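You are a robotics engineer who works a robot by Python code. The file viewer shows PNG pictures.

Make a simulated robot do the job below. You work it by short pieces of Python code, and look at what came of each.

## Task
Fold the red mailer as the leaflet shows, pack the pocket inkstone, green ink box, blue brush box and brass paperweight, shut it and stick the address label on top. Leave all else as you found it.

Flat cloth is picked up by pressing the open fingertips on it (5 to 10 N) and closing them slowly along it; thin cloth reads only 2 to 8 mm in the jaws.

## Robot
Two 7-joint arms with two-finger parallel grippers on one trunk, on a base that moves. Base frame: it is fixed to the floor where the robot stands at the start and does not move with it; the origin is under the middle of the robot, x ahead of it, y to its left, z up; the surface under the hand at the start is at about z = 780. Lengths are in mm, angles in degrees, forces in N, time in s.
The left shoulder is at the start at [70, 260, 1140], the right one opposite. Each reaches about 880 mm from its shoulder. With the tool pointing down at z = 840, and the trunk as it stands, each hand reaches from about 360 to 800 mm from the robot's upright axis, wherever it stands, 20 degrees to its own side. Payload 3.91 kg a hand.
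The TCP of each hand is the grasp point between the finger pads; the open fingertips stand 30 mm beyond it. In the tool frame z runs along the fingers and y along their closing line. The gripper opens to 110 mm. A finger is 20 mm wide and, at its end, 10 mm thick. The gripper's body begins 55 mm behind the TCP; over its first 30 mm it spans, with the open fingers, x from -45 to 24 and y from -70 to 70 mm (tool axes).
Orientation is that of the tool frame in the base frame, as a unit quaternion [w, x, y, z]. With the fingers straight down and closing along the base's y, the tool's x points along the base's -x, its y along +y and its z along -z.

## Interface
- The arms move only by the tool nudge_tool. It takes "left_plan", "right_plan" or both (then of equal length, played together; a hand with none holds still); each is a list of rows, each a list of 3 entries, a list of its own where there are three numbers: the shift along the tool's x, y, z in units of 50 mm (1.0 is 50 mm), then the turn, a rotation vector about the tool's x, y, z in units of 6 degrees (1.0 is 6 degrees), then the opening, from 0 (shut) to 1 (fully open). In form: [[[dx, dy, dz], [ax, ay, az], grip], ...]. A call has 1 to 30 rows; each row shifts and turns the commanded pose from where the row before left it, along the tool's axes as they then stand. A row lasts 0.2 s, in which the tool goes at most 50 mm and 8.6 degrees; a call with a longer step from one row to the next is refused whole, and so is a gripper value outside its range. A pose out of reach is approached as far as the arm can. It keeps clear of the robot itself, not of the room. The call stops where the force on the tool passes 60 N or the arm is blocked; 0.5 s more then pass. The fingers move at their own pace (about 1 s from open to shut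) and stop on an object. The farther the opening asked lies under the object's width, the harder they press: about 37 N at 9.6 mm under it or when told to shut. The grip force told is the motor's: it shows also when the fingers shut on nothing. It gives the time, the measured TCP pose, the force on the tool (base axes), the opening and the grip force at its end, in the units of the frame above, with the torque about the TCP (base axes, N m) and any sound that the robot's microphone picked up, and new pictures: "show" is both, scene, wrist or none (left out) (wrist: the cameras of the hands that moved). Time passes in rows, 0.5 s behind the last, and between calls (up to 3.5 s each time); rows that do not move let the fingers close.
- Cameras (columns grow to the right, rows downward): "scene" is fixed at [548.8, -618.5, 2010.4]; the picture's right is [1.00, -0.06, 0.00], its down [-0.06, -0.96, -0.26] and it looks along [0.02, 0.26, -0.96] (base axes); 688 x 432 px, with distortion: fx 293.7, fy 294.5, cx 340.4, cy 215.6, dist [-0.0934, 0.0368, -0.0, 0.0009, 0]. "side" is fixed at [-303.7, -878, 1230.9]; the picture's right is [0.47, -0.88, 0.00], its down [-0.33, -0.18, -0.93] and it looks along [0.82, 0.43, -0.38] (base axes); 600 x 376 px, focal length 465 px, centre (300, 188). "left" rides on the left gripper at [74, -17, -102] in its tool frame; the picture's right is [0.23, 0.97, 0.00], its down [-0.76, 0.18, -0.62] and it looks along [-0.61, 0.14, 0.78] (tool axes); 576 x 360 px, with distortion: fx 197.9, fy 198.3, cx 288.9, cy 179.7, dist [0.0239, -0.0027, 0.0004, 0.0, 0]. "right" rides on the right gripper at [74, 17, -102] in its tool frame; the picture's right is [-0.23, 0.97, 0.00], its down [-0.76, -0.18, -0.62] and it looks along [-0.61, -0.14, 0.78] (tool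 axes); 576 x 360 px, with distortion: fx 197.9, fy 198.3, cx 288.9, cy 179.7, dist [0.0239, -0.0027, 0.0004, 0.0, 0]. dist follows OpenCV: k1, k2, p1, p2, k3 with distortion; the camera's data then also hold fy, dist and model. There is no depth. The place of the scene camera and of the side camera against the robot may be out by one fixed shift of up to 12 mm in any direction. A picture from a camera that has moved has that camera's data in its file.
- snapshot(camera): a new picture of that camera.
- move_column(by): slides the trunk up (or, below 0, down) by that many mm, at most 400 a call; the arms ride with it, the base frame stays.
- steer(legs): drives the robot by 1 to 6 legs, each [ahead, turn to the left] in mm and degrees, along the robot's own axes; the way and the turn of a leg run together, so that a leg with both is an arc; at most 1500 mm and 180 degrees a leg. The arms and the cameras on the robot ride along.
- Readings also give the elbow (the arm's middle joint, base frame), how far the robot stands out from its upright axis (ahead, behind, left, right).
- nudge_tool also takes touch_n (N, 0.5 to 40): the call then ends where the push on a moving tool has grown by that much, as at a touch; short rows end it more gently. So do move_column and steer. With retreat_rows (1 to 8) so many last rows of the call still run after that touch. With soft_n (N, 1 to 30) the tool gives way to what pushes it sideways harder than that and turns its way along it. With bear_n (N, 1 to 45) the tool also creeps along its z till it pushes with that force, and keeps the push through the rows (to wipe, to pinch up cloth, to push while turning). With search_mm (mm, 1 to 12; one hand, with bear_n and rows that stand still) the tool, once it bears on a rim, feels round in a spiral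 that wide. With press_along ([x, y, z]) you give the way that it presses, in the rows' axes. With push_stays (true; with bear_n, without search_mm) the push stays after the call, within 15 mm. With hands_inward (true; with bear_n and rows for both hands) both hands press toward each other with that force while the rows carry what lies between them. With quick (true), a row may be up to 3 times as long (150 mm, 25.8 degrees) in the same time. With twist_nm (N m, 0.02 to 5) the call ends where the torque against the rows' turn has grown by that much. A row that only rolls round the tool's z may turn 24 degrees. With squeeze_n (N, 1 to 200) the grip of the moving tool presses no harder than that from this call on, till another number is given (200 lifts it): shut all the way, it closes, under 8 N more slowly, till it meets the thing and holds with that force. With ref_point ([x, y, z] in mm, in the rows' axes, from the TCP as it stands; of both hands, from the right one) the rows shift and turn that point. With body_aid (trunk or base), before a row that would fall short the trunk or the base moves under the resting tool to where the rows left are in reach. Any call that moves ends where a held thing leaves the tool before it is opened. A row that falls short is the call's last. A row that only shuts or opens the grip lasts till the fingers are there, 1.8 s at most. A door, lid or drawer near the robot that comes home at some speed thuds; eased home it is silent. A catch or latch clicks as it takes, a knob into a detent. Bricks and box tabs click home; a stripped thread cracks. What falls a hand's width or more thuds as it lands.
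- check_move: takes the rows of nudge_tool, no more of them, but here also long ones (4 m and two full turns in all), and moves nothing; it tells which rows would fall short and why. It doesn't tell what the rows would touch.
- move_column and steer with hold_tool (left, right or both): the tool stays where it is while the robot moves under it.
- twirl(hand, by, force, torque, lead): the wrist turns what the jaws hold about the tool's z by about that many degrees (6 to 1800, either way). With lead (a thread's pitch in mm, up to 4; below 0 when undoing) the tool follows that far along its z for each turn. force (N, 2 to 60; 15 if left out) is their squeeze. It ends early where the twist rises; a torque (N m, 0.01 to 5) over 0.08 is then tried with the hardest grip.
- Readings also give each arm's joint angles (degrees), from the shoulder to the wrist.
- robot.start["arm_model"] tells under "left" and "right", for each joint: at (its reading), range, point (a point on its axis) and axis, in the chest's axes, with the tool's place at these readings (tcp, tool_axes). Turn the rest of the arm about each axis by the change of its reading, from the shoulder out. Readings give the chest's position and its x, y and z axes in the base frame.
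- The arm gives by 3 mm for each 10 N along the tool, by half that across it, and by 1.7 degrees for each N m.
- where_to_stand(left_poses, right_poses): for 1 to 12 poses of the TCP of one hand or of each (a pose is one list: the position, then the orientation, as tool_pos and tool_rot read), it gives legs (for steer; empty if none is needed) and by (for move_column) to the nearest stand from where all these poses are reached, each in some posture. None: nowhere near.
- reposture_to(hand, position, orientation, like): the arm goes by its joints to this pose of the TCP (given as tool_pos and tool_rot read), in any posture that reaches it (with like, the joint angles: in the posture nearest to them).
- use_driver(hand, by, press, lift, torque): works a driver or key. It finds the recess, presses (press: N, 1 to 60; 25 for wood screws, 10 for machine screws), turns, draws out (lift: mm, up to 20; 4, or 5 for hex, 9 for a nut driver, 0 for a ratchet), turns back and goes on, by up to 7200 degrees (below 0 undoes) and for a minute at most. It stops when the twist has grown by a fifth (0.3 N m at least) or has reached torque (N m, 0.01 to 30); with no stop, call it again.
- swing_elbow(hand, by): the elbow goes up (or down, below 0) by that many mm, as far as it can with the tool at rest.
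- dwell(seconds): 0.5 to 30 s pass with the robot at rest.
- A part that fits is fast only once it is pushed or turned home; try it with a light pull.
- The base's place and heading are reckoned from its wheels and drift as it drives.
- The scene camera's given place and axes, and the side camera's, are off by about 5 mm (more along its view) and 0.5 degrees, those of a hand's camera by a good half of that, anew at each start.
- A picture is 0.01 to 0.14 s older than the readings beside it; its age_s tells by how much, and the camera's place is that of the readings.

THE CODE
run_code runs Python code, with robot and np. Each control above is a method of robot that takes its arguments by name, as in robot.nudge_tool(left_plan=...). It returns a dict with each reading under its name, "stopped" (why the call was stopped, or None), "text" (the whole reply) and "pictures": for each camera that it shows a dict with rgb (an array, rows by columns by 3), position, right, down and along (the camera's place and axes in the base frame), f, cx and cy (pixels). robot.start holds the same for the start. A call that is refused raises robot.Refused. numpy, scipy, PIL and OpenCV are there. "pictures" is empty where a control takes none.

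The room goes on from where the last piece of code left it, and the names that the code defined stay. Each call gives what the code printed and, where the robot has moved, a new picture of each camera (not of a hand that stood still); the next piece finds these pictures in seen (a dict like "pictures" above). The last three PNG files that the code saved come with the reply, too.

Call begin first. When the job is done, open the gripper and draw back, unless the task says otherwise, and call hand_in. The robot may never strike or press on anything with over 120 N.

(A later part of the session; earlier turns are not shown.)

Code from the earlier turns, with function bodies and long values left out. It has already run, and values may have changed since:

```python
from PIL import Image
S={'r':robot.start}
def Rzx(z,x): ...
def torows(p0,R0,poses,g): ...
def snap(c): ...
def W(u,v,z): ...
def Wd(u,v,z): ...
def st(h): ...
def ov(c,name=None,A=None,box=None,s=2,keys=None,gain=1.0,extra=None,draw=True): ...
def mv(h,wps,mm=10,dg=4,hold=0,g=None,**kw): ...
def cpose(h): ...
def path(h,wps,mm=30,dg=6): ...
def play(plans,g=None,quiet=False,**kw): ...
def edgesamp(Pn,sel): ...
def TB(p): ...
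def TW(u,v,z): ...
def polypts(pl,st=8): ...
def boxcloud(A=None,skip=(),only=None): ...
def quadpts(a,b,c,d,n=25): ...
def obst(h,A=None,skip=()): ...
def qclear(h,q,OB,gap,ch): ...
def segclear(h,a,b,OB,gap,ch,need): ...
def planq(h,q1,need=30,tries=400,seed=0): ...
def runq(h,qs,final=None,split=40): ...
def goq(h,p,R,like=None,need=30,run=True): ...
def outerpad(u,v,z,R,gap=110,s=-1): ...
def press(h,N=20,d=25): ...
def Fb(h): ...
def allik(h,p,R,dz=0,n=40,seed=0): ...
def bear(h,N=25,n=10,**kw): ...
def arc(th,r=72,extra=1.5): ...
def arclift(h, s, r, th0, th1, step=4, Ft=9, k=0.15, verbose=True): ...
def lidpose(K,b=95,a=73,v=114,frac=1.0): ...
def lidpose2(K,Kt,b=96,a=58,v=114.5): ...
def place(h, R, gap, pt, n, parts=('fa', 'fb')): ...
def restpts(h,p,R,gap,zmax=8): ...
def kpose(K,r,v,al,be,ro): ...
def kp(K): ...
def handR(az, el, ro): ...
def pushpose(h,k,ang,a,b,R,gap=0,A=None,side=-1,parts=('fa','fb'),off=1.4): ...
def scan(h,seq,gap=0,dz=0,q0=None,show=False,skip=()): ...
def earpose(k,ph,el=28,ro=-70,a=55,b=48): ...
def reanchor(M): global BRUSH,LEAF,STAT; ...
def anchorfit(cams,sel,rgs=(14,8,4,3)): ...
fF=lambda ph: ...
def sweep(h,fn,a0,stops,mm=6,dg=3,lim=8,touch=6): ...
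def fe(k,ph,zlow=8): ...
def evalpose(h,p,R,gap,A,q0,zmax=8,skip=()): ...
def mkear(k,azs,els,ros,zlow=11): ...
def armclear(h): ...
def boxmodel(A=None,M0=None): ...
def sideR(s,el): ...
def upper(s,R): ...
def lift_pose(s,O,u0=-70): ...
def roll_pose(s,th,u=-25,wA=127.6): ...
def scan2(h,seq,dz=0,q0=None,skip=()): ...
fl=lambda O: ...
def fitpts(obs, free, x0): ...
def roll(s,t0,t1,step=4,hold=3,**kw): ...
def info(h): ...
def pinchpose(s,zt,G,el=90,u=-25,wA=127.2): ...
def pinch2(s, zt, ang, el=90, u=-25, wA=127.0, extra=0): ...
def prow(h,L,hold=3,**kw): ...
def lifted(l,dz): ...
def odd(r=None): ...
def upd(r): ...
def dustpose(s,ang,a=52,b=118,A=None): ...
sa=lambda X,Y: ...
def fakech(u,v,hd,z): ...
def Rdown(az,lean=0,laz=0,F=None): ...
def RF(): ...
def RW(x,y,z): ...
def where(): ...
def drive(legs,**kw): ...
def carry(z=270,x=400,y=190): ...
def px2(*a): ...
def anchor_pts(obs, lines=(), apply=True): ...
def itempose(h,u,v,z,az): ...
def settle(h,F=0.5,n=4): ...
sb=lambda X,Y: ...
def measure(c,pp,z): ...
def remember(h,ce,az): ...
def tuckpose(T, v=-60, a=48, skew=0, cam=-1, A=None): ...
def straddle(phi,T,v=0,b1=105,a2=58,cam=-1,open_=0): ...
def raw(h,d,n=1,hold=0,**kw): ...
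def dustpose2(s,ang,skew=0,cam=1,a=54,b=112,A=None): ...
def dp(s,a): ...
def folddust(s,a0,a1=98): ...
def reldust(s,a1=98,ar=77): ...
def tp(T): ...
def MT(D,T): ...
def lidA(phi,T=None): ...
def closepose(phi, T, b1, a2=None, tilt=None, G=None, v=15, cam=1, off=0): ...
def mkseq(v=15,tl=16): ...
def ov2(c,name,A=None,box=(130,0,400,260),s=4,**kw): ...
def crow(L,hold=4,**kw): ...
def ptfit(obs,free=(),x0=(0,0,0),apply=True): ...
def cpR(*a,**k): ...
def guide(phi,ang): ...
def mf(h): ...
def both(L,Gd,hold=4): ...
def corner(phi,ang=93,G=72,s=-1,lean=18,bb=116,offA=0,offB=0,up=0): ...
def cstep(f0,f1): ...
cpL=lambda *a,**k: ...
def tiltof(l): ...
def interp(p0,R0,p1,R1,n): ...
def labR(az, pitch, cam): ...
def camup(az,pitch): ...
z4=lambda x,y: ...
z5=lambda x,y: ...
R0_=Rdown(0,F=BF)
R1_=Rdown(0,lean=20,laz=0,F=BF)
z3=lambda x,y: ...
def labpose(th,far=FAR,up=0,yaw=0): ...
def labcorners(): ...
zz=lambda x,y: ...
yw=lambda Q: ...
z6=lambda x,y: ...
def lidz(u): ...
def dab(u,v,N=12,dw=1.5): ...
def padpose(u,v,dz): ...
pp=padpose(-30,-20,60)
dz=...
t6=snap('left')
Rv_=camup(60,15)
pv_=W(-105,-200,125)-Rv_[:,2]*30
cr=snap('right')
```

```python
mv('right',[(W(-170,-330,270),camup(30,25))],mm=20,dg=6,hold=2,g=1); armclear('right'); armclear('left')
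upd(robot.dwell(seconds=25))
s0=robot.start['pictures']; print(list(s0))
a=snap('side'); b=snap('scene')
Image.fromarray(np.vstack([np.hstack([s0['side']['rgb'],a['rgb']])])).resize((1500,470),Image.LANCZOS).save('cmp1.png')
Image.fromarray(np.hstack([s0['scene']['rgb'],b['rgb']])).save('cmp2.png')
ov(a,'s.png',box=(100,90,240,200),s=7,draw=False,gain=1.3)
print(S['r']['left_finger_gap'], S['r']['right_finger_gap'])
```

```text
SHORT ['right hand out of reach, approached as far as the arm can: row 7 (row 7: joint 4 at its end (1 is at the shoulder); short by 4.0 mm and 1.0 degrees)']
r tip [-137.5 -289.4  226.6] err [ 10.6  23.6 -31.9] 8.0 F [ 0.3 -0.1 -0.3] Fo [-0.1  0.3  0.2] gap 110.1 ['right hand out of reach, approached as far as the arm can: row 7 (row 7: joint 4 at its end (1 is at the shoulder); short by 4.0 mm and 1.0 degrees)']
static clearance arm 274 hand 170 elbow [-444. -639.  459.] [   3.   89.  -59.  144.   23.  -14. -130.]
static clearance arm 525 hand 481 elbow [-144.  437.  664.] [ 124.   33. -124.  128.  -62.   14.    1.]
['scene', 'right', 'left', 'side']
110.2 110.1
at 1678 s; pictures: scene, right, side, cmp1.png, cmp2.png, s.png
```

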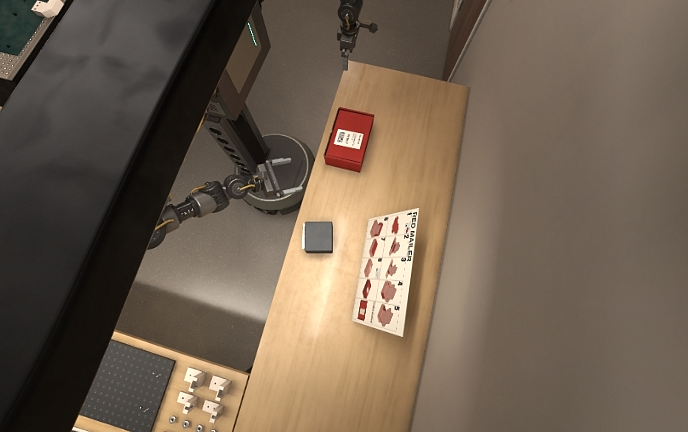

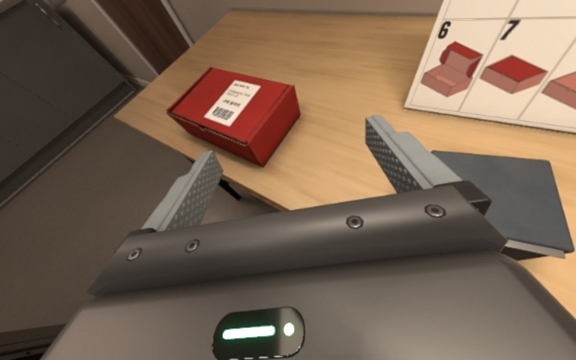

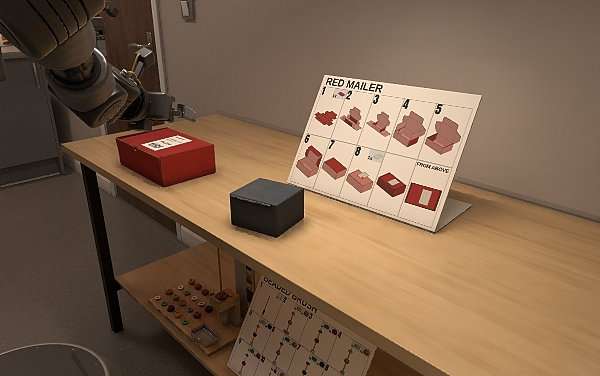

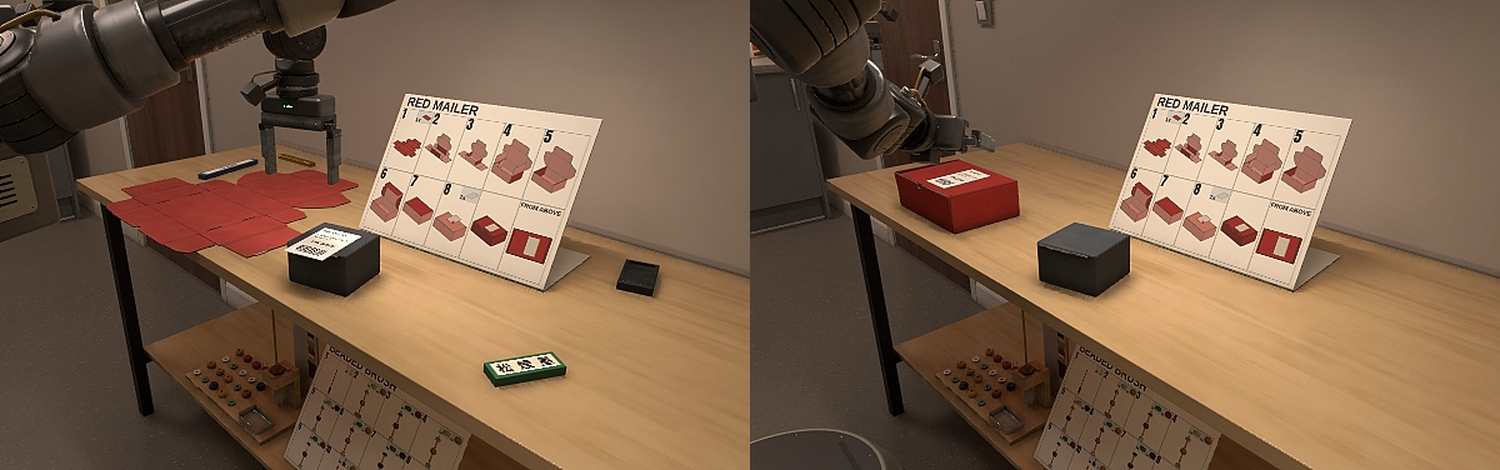

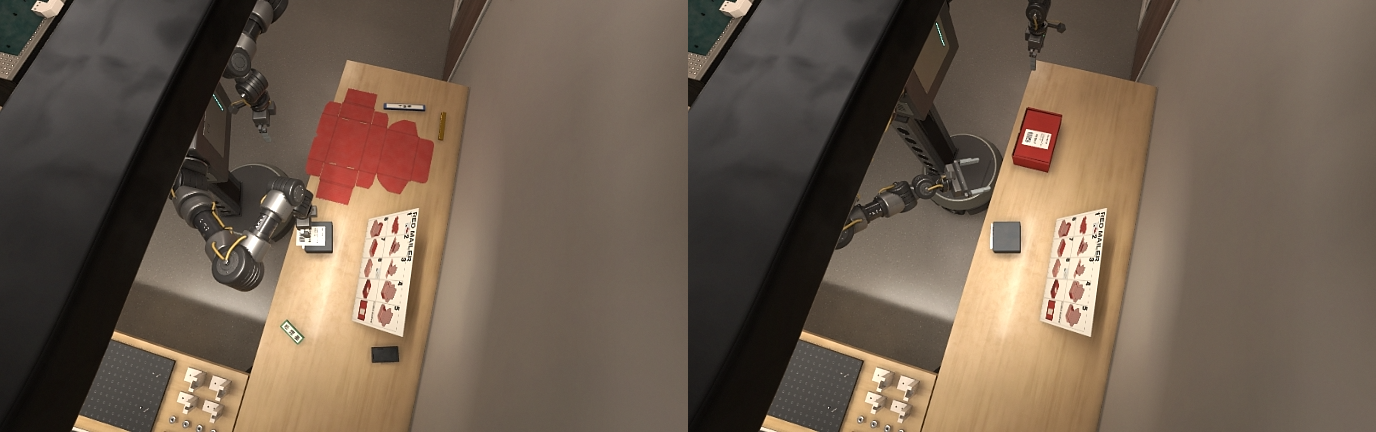

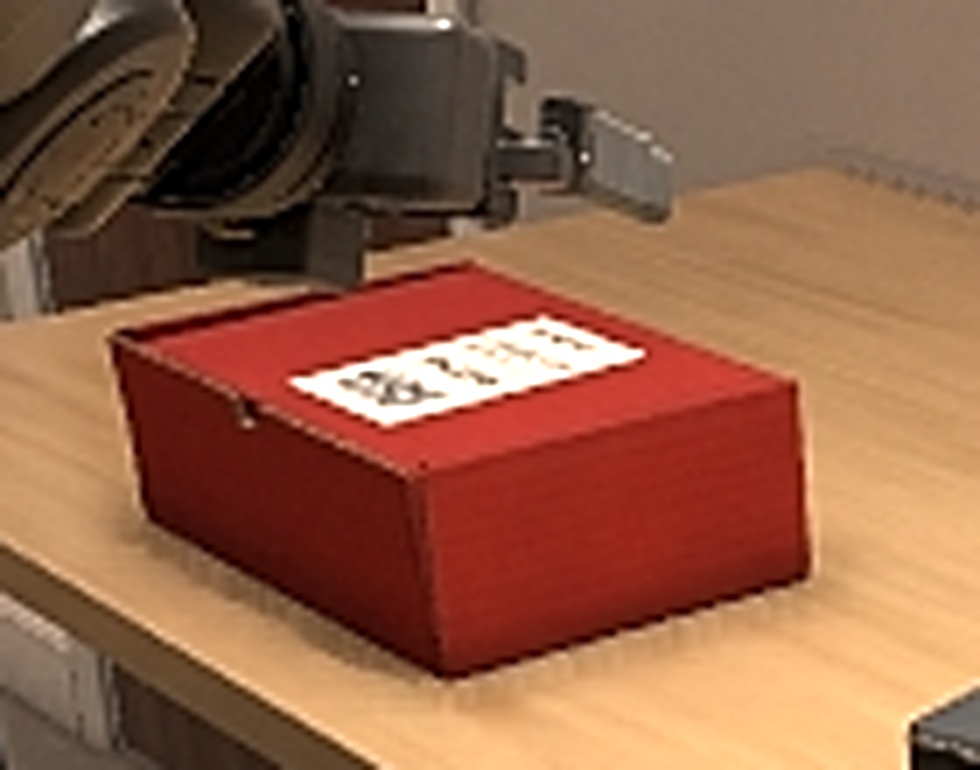

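Request:
hand_in()

```text
Handed in.
```

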